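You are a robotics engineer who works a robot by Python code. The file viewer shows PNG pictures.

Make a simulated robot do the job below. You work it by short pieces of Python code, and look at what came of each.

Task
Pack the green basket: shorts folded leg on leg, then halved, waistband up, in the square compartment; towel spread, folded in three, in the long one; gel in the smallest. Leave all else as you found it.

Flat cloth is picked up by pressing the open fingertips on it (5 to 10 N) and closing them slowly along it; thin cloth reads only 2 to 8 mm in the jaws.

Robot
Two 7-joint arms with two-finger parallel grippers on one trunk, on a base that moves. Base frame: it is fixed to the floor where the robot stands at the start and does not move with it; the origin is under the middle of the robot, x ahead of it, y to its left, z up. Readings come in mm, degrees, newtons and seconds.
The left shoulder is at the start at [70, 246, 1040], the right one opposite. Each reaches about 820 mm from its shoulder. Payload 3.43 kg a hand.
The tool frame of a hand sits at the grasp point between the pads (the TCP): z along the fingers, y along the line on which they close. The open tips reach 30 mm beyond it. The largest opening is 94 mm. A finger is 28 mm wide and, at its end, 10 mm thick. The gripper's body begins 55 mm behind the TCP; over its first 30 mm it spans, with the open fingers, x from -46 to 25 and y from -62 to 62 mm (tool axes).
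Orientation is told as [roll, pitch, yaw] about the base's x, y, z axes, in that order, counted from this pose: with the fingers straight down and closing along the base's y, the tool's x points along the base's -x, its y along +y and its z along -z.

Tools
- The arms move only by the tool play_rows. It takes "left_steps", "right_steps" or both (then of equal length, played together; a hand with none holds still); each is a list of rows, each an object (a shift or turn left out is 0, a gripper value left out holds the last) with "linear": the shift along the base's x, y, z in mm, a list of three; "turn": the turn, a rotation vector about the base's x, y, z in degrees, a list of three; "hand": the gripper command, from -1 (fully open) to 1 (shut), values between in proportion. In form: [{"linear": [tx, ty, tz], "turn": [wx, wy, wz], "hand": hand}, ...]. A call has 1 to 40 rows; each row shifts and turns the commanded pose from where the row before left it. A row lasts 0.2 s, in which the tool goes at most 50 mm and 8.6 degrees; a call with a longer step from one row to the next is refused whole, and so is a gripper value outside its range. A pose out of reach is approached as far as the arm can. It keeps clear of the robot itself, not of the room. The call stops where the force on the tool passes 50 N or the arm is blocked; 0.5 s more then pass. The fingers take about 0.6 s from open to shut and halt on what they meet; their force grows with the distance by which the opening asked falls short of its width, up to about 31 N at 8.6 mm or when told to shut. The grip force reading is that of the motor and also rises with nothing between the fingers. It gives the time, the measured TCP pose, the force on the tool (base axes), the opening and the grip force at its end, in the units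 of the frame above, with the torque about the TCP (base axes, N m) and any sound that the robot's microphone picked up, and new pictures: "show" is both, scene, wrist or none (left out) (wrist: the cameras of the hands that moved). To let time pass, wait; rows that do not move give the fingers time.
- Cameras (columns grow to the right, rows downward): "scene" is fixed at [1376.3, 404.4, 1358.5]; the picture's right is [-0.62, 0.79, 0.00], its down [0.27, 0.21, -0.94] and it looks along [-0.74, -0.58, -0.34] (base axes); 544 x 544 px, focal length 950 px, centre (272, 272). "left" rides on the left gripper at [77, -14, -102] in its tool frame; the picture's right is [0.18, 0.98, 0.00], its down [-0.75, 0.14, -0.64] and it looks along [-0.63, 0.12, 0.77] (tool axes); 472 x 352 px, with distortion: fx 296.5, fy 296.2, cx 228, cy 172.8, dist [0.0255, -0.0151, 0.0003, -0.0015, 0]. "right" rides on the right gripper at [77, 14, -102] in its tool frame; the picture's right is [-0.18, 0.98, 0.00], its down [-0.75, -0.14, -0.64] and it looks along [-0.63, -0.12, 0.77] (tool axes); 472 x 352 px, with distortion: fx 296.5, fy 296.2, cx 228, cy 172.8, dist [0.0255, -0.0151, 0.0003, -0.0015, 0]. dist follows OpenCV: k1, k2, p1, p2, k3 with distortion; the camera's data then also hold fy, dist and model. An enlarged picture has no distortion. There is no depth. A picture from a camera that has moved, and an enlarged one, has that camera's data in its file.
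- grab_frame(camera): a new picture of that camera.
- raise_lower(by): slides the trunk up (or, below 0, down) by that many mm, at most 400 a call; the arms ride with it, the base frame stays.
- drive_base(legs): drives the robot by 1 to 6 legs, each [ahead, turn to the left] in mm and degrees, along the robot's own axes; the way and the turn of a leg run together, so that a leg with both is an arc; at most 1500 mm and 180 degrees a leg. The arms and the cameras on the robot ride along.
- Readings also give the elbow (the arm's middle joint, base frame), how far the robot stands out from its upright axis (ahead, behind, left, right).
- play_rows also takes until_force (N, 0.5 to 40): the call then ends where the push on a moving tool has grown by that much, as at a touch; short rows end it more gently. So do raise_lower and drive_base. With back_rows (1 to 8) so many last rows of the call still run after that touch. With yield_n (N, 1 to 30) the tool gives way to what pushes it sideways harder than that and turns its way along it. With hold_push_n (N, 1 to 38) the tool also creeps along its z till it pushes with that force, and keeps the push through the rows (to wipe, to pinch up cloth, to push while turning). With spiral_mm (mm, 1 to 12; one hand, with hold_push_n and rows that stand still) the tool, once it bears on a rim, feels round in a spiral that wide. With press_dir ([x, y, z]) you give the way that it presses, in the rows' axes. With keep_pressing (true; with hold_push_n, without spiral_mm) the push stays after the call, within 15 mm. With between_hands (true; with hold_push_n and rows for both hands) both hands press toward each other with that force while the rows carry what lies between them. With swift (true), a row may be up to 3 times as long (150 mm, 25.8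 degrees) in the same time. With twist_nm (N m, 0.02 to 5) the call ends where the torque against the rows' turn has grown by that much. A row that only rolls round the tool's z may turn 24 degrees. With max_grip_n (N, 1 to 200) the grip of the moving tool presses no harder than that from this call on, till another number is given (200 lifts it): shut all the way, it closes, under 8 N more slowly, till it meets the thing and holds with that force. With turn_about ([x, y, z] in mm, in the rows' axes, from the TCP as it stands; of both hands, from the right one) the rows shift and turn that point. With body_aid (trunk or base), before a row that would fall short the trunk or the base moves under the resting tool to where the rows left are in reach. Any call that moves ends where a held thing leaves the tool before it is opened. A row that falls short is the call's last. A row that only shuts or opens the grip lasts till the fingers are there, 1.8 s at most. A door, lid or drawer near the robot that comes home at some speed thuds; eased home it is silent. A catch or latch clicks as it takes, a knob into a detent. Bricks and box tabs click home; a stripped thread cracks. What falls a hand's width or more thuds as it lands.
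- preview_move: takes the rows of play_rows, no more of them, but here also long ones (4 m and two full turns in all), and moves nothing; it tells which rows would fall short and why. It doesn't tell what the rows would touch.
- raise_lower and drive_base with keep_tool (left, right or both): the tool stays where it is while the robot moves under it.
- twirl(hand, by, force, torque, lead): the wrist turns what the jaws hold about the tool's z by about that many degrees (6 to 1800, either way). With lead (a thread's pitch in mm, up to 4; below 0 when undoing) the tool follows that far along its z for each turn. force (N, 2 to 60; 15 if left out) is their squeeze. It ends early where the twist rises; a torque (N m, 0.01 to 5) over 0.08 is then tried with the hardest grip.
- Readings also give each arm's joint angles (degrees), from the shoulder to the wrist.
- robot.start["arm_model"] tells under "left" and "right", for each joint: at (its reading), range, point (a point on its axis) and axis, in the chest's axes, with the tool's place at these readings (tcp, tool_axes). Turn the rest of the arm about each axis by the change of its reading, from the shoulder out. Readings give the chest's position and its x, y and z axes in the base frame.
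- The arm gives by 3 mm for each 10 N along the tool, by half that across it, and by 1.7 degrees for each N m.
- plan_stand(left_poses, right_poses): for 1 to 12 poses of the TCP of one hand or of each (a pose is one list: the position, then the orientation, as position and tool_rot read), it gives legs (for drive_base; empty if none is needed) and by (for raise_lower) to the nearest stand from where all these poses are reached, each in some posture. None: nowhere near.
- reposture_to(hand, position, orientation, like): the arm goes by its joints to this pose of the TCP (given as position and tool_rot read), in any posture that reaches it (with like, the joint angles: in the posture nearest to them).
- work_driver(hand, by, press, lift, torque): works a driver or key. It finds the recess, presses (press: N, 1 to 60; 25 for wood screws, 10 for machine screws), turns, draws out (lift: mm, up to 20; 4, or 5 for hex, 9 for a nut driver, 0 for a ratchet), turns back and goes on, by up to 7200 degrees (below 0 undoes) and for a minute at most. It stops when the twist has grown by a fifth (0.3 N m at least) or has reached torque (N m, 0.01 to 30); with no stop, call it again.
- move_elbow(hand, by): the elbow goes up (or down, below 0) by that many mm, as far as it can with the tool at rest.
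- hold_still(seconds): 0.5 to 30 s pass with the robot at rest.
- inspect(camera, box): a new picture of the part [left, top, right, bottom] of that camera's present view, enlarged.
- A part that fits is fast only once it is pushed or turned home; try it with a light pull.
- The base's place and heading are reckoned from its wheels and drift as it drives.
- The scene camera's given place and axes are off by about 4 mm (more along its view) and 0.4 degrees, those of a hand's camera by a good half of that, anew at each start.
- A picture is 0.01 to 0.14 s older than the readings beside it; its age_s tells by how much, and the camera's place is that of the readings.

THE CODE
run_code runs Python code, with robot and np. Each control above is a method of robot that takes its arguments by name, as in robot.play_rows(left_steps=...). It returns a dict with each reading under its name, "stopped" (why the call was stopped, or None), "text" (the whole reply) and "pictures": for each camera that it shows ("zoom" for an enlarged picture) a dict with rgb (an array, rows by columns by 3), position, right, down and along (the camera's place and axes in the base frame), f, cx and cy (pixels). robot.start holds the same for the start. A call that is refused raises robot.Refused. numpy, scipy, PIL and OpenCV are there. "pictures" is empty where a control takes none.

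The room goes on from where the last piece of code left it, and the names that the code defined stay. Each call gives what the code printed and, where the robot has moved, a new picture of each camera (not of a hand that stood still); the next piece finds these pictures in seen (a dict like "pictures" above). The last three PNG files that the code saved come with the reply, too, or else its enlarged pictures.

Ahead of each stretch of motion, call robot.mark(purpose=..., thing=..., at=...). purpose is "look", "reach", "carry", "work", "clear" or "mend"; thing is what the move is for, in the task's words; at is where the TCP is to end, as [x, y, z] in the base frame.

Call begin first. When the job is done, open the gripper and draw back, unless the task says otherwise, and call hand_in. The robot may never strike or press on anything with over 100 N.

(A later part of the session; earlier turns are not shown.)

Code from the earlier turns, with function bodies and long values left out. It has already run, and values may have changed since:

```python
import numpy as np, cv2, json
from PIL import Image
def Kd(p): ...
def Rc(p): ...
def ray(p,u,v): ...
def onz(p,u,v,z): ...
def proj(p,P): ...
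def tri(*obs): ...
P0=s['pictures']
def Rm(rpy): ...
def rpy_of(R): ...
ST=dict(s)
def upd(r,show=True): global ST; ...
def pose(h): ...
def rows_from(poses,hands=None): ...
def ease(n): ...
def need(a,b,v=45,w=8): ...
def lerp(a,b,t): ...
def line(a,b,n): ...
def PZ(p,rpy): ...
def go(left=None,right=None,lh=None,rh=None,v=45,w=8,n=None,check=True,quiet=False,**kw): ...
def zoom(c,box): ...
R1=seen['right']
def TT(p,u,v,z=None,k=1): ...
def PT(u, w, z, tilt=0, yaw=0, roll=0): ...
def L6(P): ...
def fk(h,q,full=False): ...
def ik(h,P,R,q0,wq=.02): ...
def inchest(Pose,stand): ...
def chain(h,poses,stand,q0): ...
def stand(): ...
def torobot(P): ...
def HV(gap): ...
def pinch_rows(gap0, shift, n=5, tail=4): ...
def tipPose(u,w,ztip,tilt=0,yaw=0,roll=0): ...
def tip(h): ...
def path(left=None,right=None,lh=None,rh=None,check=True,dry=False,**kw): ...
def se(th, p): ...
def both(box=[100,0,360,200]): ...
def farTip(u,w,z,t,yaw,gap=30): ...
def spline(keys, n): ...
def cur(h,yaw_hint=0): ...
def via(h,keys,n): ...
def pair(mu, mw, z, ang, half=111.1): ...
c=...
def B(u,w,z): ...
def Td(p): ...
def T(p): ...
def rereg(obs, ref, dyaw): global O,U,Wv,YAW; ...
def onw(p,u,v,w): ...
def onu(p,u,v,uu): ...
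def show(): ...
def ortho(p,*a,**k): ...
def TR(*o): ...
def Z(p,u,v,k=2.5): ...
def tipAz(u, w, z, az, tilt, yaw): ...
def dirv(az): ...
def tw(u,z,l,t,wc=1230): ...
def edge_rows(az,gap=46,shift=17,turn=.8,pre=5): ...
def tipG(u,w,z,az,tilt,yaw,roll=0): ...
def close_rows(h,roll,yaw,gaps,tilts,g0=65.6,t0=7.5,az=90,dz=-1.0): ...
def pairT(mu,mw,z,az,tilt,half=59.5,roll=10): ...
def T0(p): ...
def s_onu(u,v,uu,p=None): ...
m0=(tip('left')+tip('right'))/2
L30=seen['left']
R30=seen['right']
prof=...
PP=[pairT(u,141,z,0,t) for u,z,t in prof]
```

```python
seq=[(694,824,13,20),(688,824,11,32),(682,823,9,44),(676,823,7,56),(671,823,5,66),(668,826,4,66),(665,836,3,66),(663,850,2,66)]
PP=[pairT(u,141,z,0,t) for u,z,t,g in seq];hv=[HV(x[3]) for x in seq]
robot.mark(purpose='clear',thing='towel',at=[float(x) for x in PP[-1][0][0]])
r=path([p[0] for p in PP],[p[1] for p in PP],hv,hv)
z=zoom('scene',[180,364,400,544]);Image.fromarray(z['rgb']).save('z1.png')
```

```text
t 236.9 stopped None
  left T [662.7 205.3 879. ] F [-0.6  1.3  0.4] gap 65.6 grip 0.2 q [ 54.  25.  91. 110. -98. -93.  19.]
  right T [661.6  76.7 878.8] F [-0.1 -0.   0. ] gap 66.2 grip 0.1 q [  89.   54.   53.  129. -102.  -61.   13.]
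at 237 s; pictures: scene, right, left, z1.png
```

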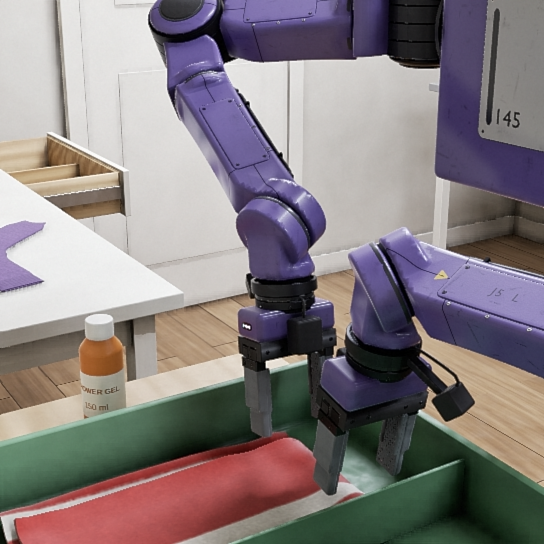

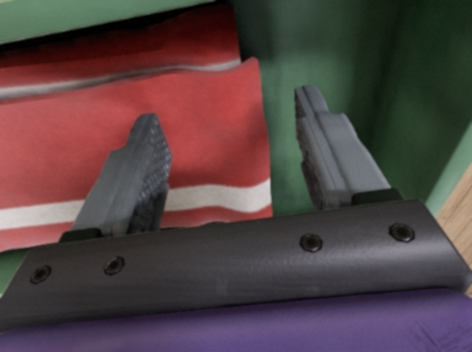

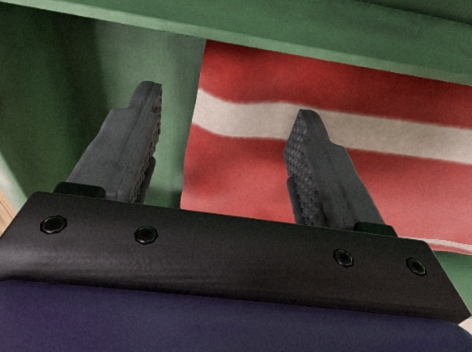

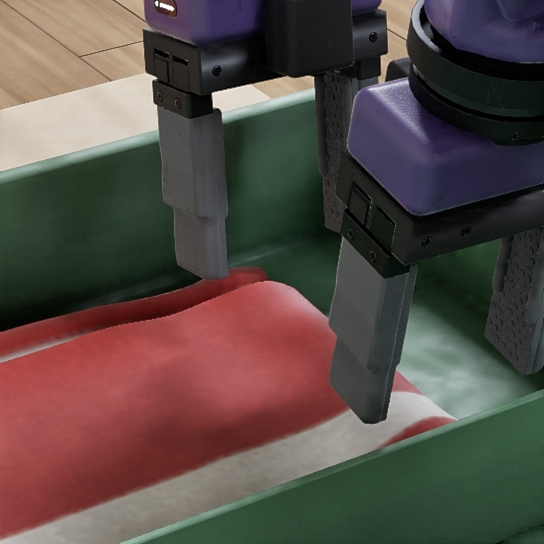

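```python
print('gel',T0(tri((P0['scene'],104,400),(R1,322,195))[0]).round())
n=12
Lp=via('left',[(672,215,980,0,-90,-8),(720,290,1090,0,-90,-3),(770,330,1130,0,-90,0)],n)
Rp=via('right',[(672,66,980,0,90,8),(730,-20,1060,0,90,3),(795,-110,1060,0,90,0)],n)
robot.mark(purpose='reach',thing='gel',at=[float(x) for x in B(797,-103,895)])
r=path(Lp,Rp,-1,-1)
L31=robot.grab_frame(camera='left')['pictures']['left'];R31=robot.grab_frame(camera='right')['pictures']['right']
ortho(L31,520,1120,-200,320,z=815,sc=1.5,grid=50,name='o1.png')
zb=zoom('right',[150,0,330,140]);Image.fromarray(zb['rgb']).resize((944,704),Image.LANCZOS).save('z1.png')
```

```text
gel [ 798. -106.  835.]
t 239.8 stopped None
  left T [ 770.2  330.7 1129.9] F [-1.2  0.5  0.1] gap 93.4 grip 0.1 q [  88.   36.  103.  106.  -44. -126.   21.]
  right T [ 795.  -111.1 1059.6] F [-0.   0.1  0.5] gap 94.1 grip 0.1 q [118.  74.  58. 112. -54. -99. -20.]
at 240 s; pictures: scene, right, left, o1.png, z1.png
```

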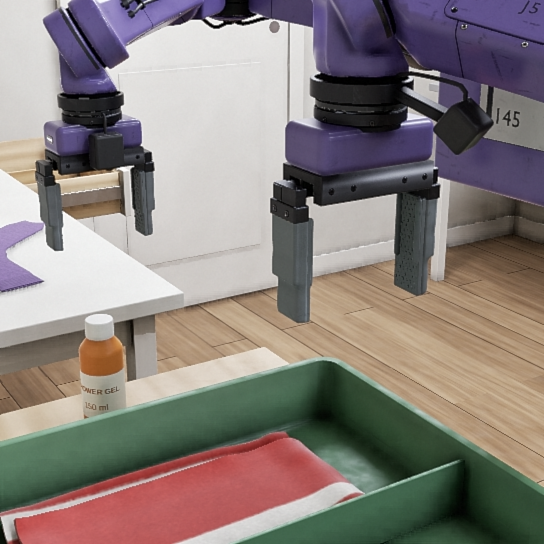

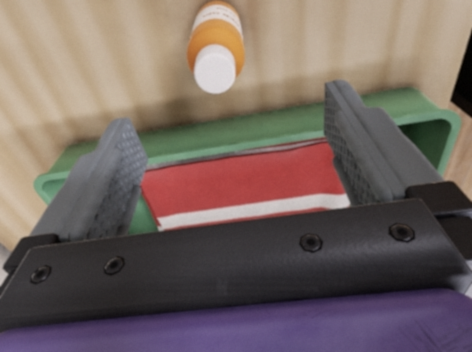

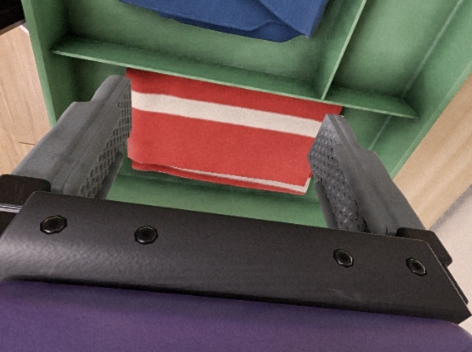

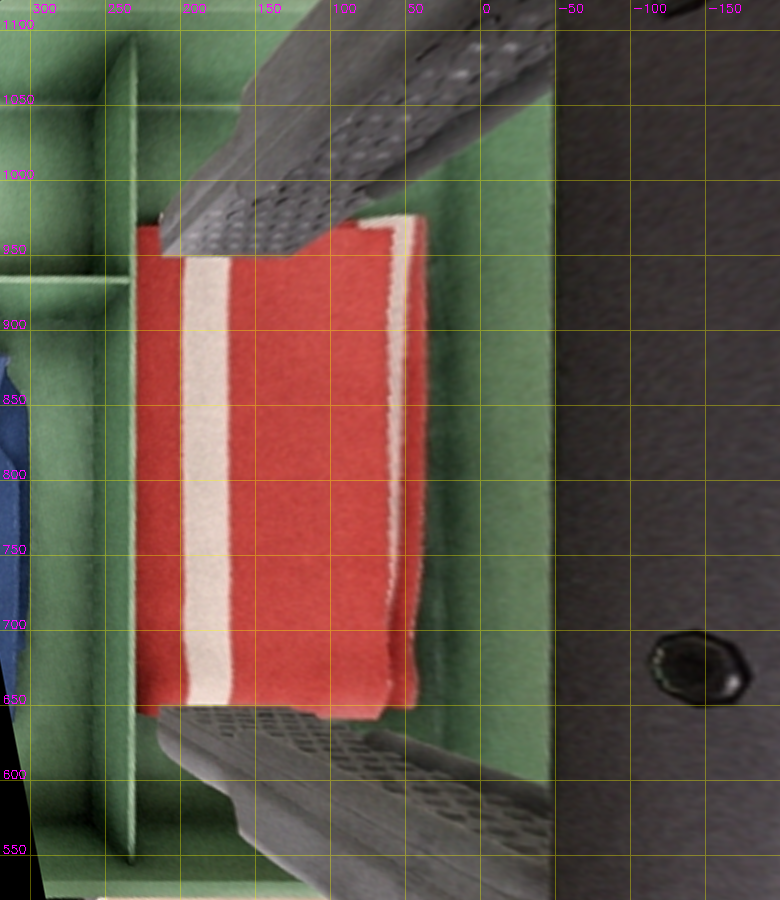

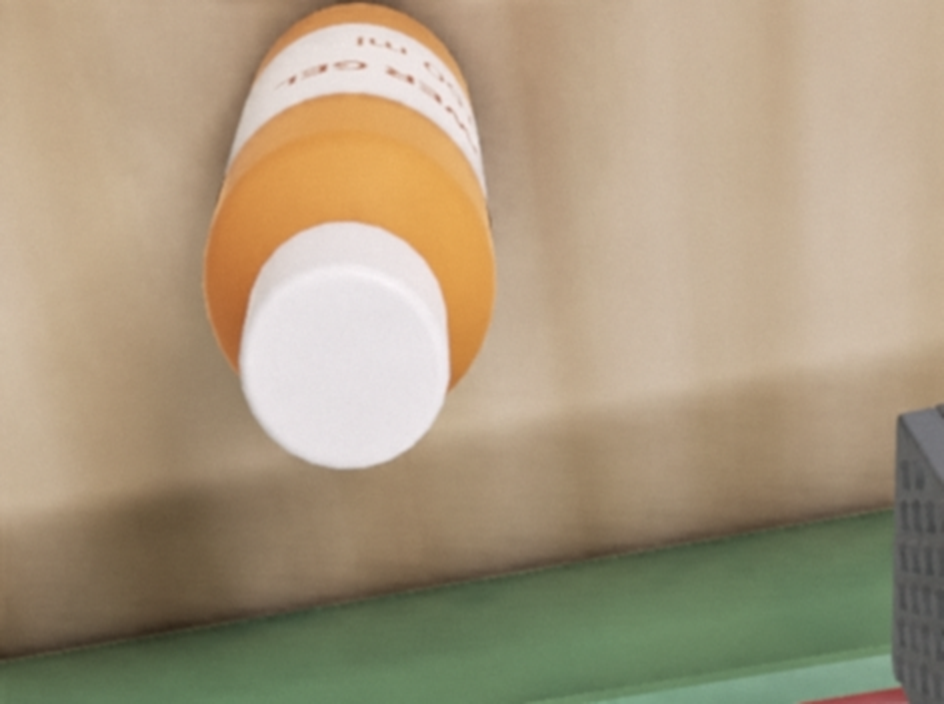

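```python
zg=c['pictures']['zoom'] if isinstance(c,dict) and 'pictures' in c else None
print('scene top',s_onu(99,318.5,798),s_onu(99,318.5,803))
for z in(932,936,940,944):
    C=T(onz(zb,345/2,367/2,z));a=T(onz(zb,241/2,372/2,z));b=T(onz(zb,449/2,362/2,z))
    print(z,'cap centre',C.round(1),'cap dia',np.linalg.norm(a-b).round(1))
for z in(890,895,900):
    a=T(onz(zb,205/2,280/2,z));b=T(onz(zb,496/2,262/2,z));print(z,'body',((a+b)/2).round(1),np.linalg.norm(a-b).round(1))
print('base near edge',T(onz(zb,358/2,3/2,802)).round(1))
print(stand())
```

```text
scene top [ 798. -103.  940.] [803. -90. 946.]
932 cap centre [806.5 -99.3 932. ] cap dia 32.7
936 cap centre [ 806.  -100.8  936. ] cap dia 32.1
940 cap centre [ 805.6 -102.4  940. ] cap dia 31.5
944 cap centre [ 805.1 -103.9  944. ] cap dia 30.9
890 body [ 806.5 -100.1  890. ] 51.9
895 body [ 806.  -101.7  895. ] 50.9
900 body [ 805.5 -103.3  900. ] 50.0
base near edge [ 801.3 -125.9  802. ]
[ 319.2  202.2    4.2 1256.9]
at 240 s; pictures: none, as the robot has not moved
```

```python
robot.mark(purpose='reach',thing='gel',at=[float(x) for x in B(804,-102,895)])
Rp=via('right',[(803,-103,1000,0,90),(804,-102,895,0,90)],8)
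r=path(None,Rp,None,HV(84))
zb=zoom('right',[100,20,360,220]);Image.fromarray(zb['rgb']).save('z1.png')
```

```text
t 241.8 stopped None
  left T [ 770.1  330.4 1129.8] F [-0.7  0.7  0.1] gap 93.4 grip 0.1 q [  88.   36.  103.  106.  -44. -126.   21.]
  right T [ 804.6 -101.6  894.2] F [0.5 0.4 0.9] gap 83.8 grip 0.1 q [ 97.  63.  53. 102. -75. -70. -28.]
at 242 s; pictures: scene, right, z1.png
```

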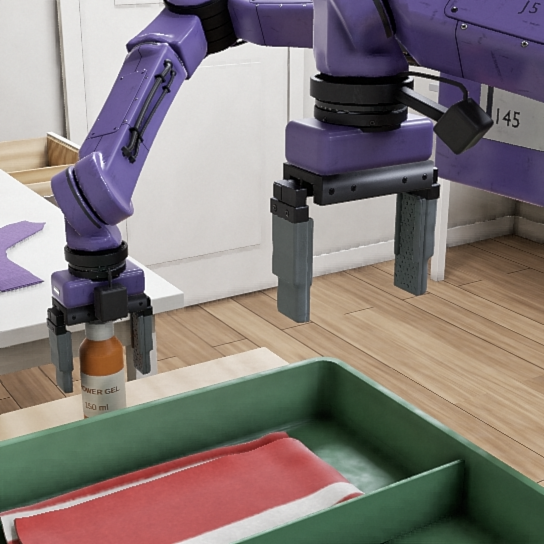

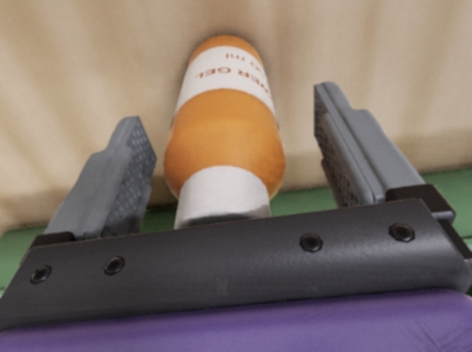

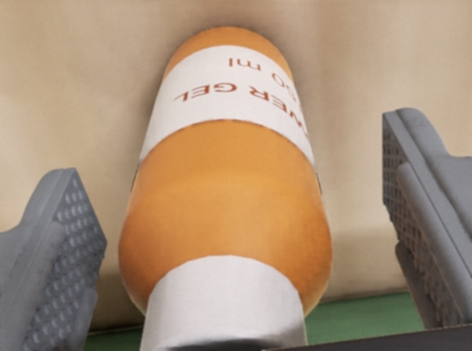

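```python
a=T(onz(zb,118,245,895));b=T(onz(zb,332,228,895));print('centre',((a+b)/2).round(1),np.linalg.norm(a-b))
r=upd(robot.play_rows(right_steps=[{'hand':1.0},{'hand':1.0}],max_grip_n=14),False);print(r['stopped']);show()
if 42<ST['right_finger_gap']<54:
    robot.mark(purpose='carry',thing='gel',at=[float(x) for x in B(987,400,900)])
    Rp=via('right',[(808,-98,990,0,89),(845,-20,1035,0,82),(908,150,1035,0,69)],13)
    r=path(None,Rp)
```

```text
centre [ 806.  -103.6  895. ] 51.94994692642776
None
  left T [ 770.1  330.3 1129.8] F [-0.5  0.5  0.1] gap 93.4 grip 0.1 q [  88.   36.  103.  106.  -44. -126.   21.]
  right T [ 804.3 -101.4  894.5] F [ 0.4 -0.2  0.8] gap 48.6 grip 14.7 q [ 97.  63.  53. 102. -74. -70. -28.]
t 247.6 stopped None
  left T [ 770.   330.1 1129.9] F [-0.1  1.  -0.3] gap 93.4 grip 0.0 q [  88.   36.  103.  106.  -44. -126.   21.]
  right T [ 907.4  150.2 1035.2] F [ 0.5 -0.4 -1.2] gap 48.6 grip 14.7 q [104.  19.  64.  73. -45. -87.   9.]
at 248 s; pictures: scene, right
```

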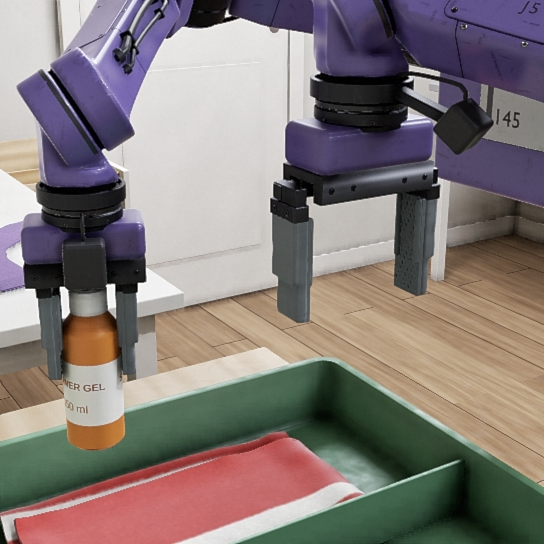

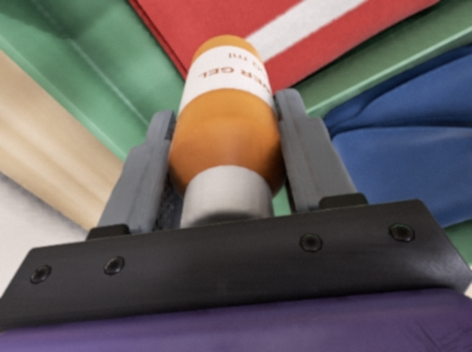

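```python
r=upd(robot.drive_base(legs=[[105,21]]),False);print(r['stopped'],stand());show()
L32=robot.grab_frame(camera='left')['pictures']['left'];R32=robot.grab_frame(camera='right')['pictures']['right']
ortho(L32,800,1150,200,650,z=865,sc=2,grid=50,name='o1.png');ortho(R32,800,1150,200,700,z=865,sc=2,grid=50,name='o2.png')
```

```text
None [ 414.9  230.2   25.6 1256.1]
  left T [ 791.6  513.  1130.2] F [-0.5 -0.1  0.3] gap 93.4 grip 0.1 q [  88.   36.  102.  106.  -44. -126.   21.]
  right T [ 986.1  395.4 1035.6] F [ 0.4  0.1 -1.9] gap 48.6 grip 14.7 q [104.  19.  63.  73. -45. -88.   9.]
at 250 s; pictures: scene, right, left, o1.png, o2.png
```

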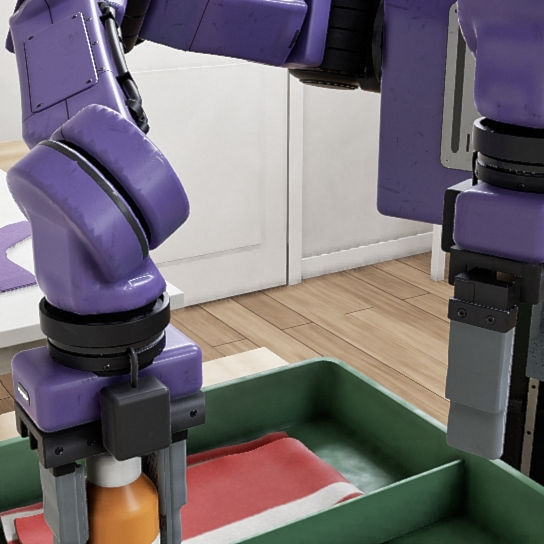

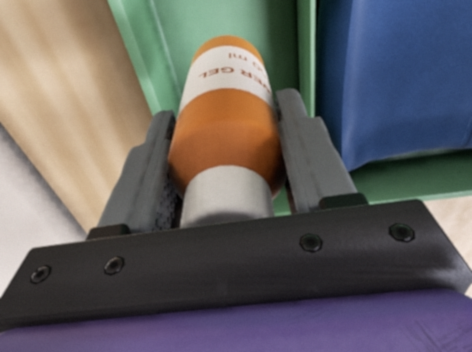

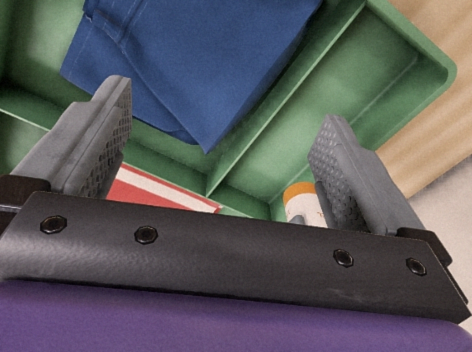

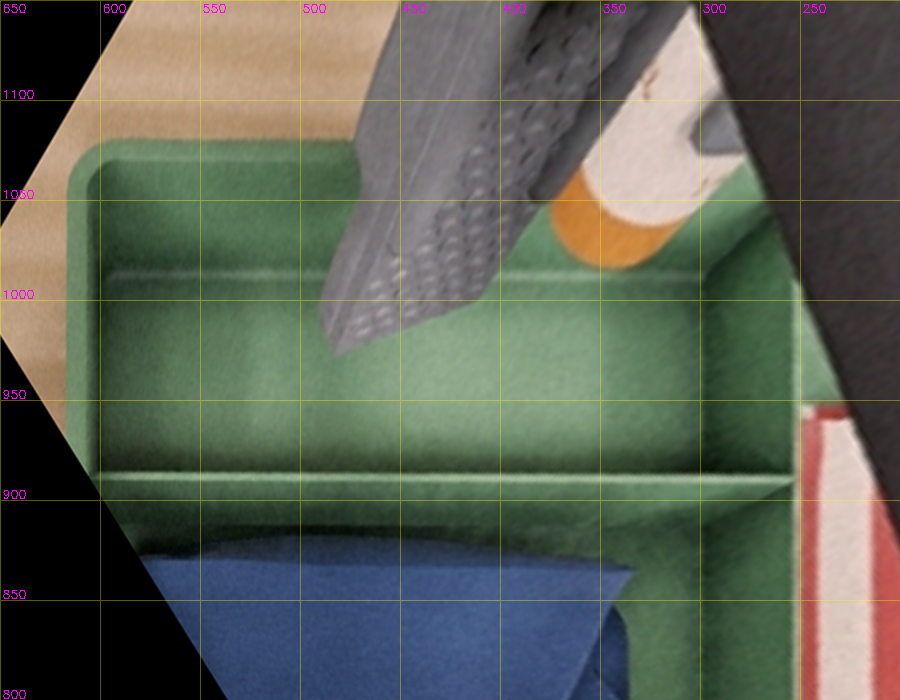

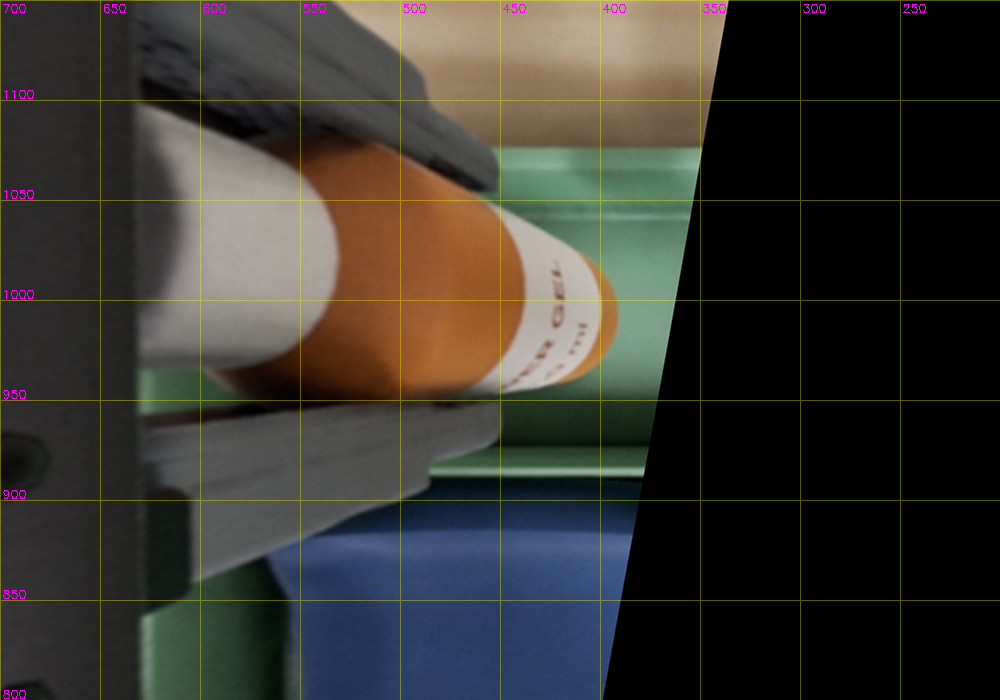

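```python
robot.mark(purpose='carry',thing='gel',at=[float(x) for x in B(986,400,900)])
r=go(right=PT(986,400,914,0,90),v=30,quiet=True);show()
r=upd(robot.play_rows(right_steps=[{'linear':[0,0,-2.5]}]*8,until_force=3),False);print(r['stopped']);show()
```

```text
left T [ 791.8  513.7 1129.8] F [-0.6  0.7  0.2] gap 93.4 grip 0.0 q [  88.   36.  102.  106.  -44. -126.   21.]
  right T [986.2 400.7 913.6] F [ 0.9 -0.2 -1. ] gap 48.6 grip 14.7 q [ 90.  14.  60.  64. -55. -75.   3.]
stopped in row 8 (right hand): the force on the tool changed by as much as was asked; the commanded pose now lies on the row's line, as far along as the tool got
  left T [ 792.   514.  1129.6] F [-0.5  0.7  0.1] gap 93.4 grip 0.1 q [  88.   36.  102.  106.  -44. -126.   21.]
  right T [986.4 401.2 899.6] F [ 0.2 -0.2 -1.3] gap 48.6 grip 14.1 q [ 89.  13.  60.  62. -55. -74.   2.]
at 254 s; pictures: scene, right
```

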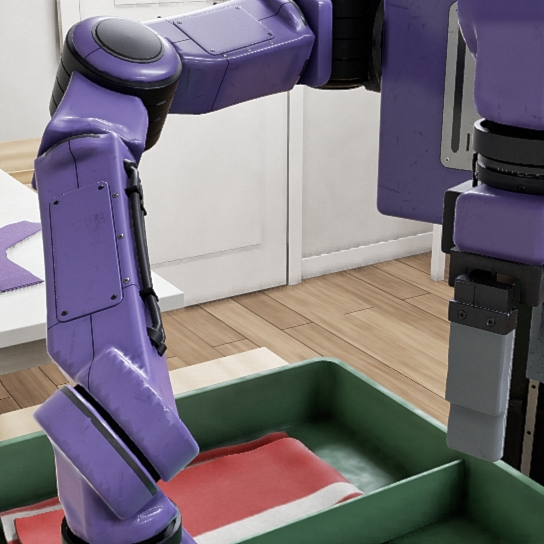

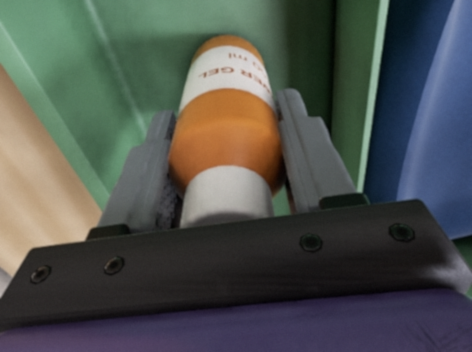

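```python
robot.mark(purpose='clear',thing='gel',at=[float(x) for x in B(850,130,1150)])
p,R=pose('right')
Rp=[(p+[0,0,-.5],R),(p+[0,0,-.5],R),(p+[0,0,-.5],R)]+[PT(*k) for k in spline([cur('right',90),(986,401,1000,0,90),(940,310,1110,0,90),(850,130,1160,0,90)],13)[1:]]
hv=[HV(60),HV(74),HV(74)]+[HV(74)]*5+[-1]*8
r=path(None,Rp,None,hv)
L33=robot.grab_frame(camera='left')['pictures']['left'];R33=robot.grab_frame(camera='right')['pictures']['right']
za=zoom('left',[40,0,472,240]);zb=zoom('right',[20,0,400,230])
Image.fromarray(za['rgb']).resize((944,704),Image.LANCZOS).save('z1.png');Image.fromarray(zb['rgb']).resize((944,704),Image.LANCZOS).save('z2.png')
ortho(R33,500,1150,-50,700,z=815,sc=1.3,grid=50,name='o2.png')
```

```text
t 258.0 stopped None
  left T [ 791.9  514.  1129.7] F [-0.4  0.8  0.4] gap 93.4 grip 0.0 q [  88.   36.  103.  106.  -44. -126.   21.]
  right T [ 850.2  130.5 1160.2] F [0.1 0.4 0.2] gap 93.4 grip 0.0 q [ 144.   80.   53.  135.  -32. -118.   29.]
at 258 s; pictures: scene, right, z1.png, z2.png, o2.png
```

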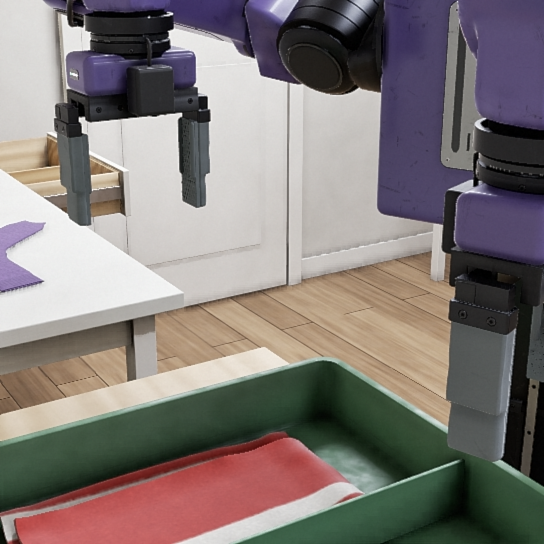

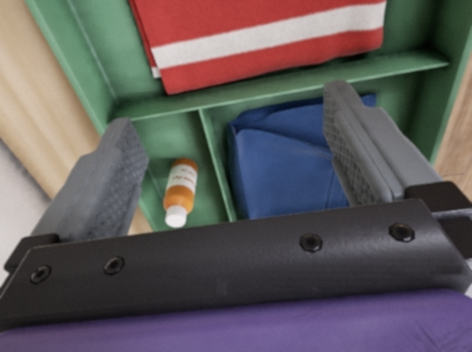

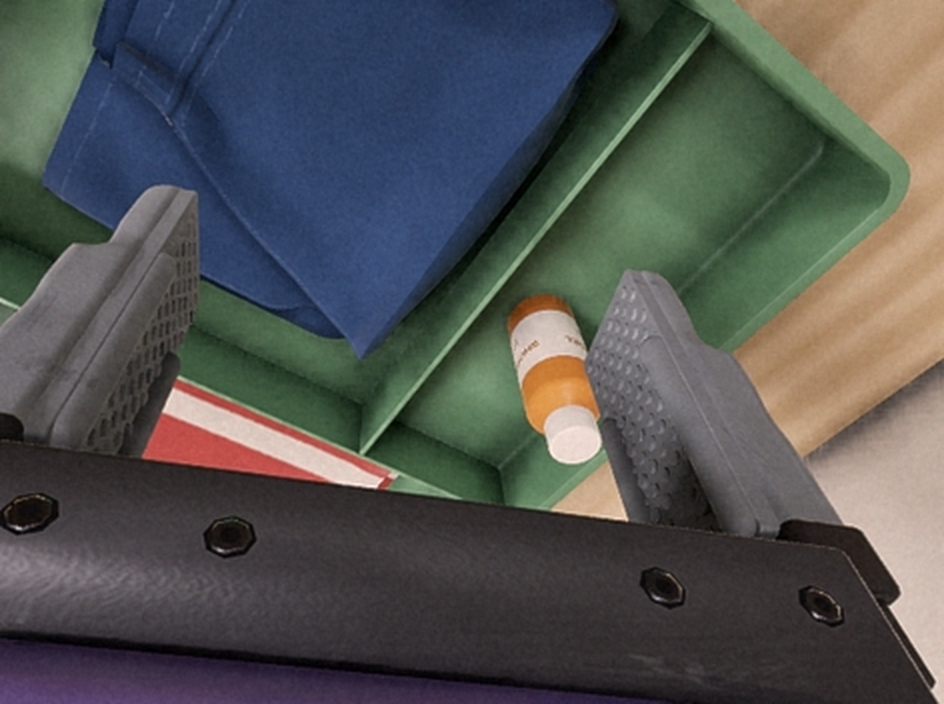

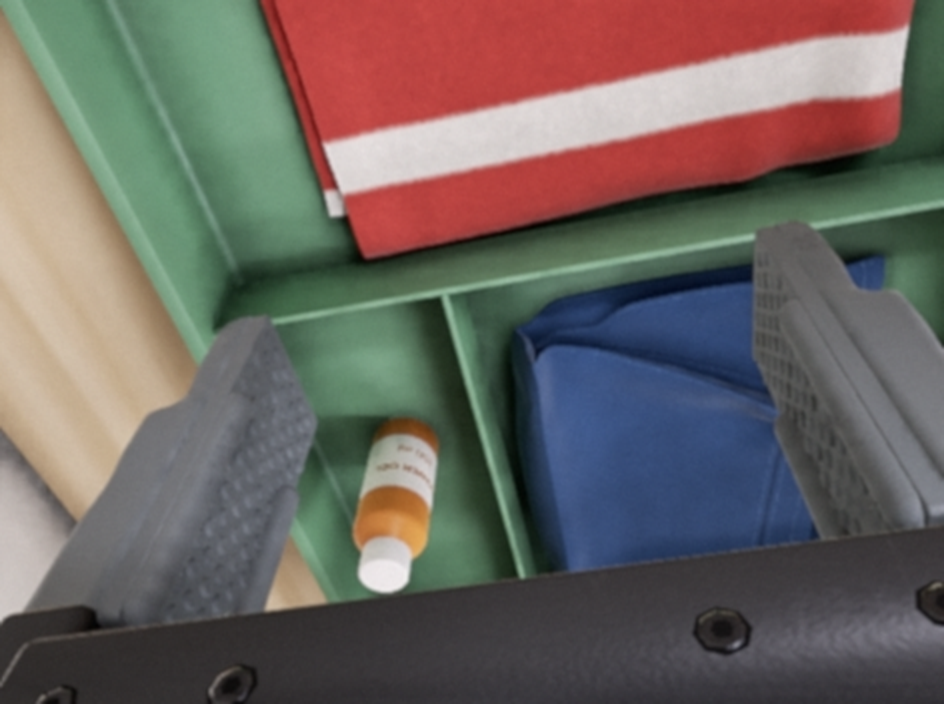

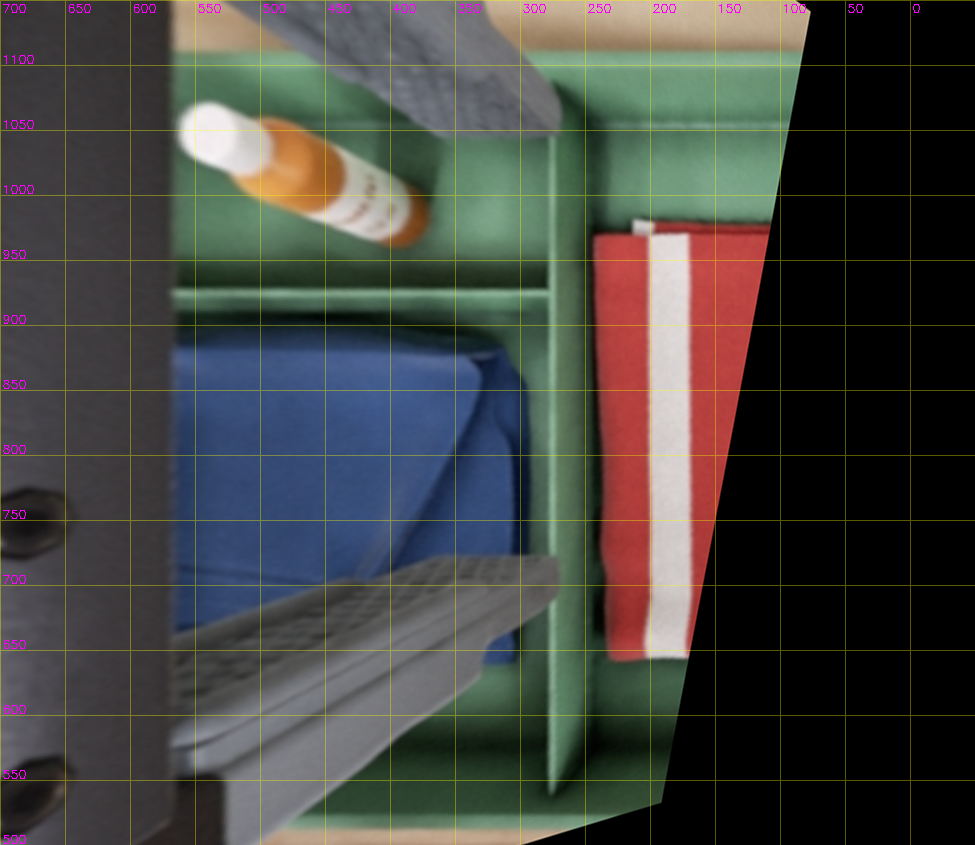

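```python
print('cap top',TR(Z(za,575,443,2),Z(zb,384,571,2)))
Sn=robot.grab_frame(camera='scene')['pictures']['scene']
def g(p): return cv2.cvtColor(p['rgb'],cv2.COLOR_RGB2GRAY).astype(np.float32)
print('basket corner shift px',cv2.phaseCorrelate(g(P0['scene'])[340:410,280:380],g(Sn)[340:410,280:380]))
print('white table / sweater shift px',cv2.phaseCorrelate(g(P0['scene'])[200:310,0:60],g(Sn)[200:310,0:60]))
show()
```

```text
cap top (array([985.3, 399.1, 942.8]), [0.6, 0.6])
basket corner shift px ((-0.15475292902161897, -0.01276229059399725), 0.8830360681480831)
white table / sweater shift px ((-0.04674736508615851, 0.036951161306063796), 1.0048109980424245)
  left T [ 791.9  514.  1129.7] F [-0.4  0.8  0.4] gap 93.4 grip 0.0 q [  88.   36.  103.  106.  -44. -126.   21.]
  right T [ 850.2  130.5 1160.2] F [0.1 0.4 0.2] gap 93.4 grip 0.0 q [ 144.   80.   53.  135.  -32. -118.   29.]
at 258 s; pictures: none, as the robot has not moved
```

Request:
hand_in()

```text
Handed in.
```

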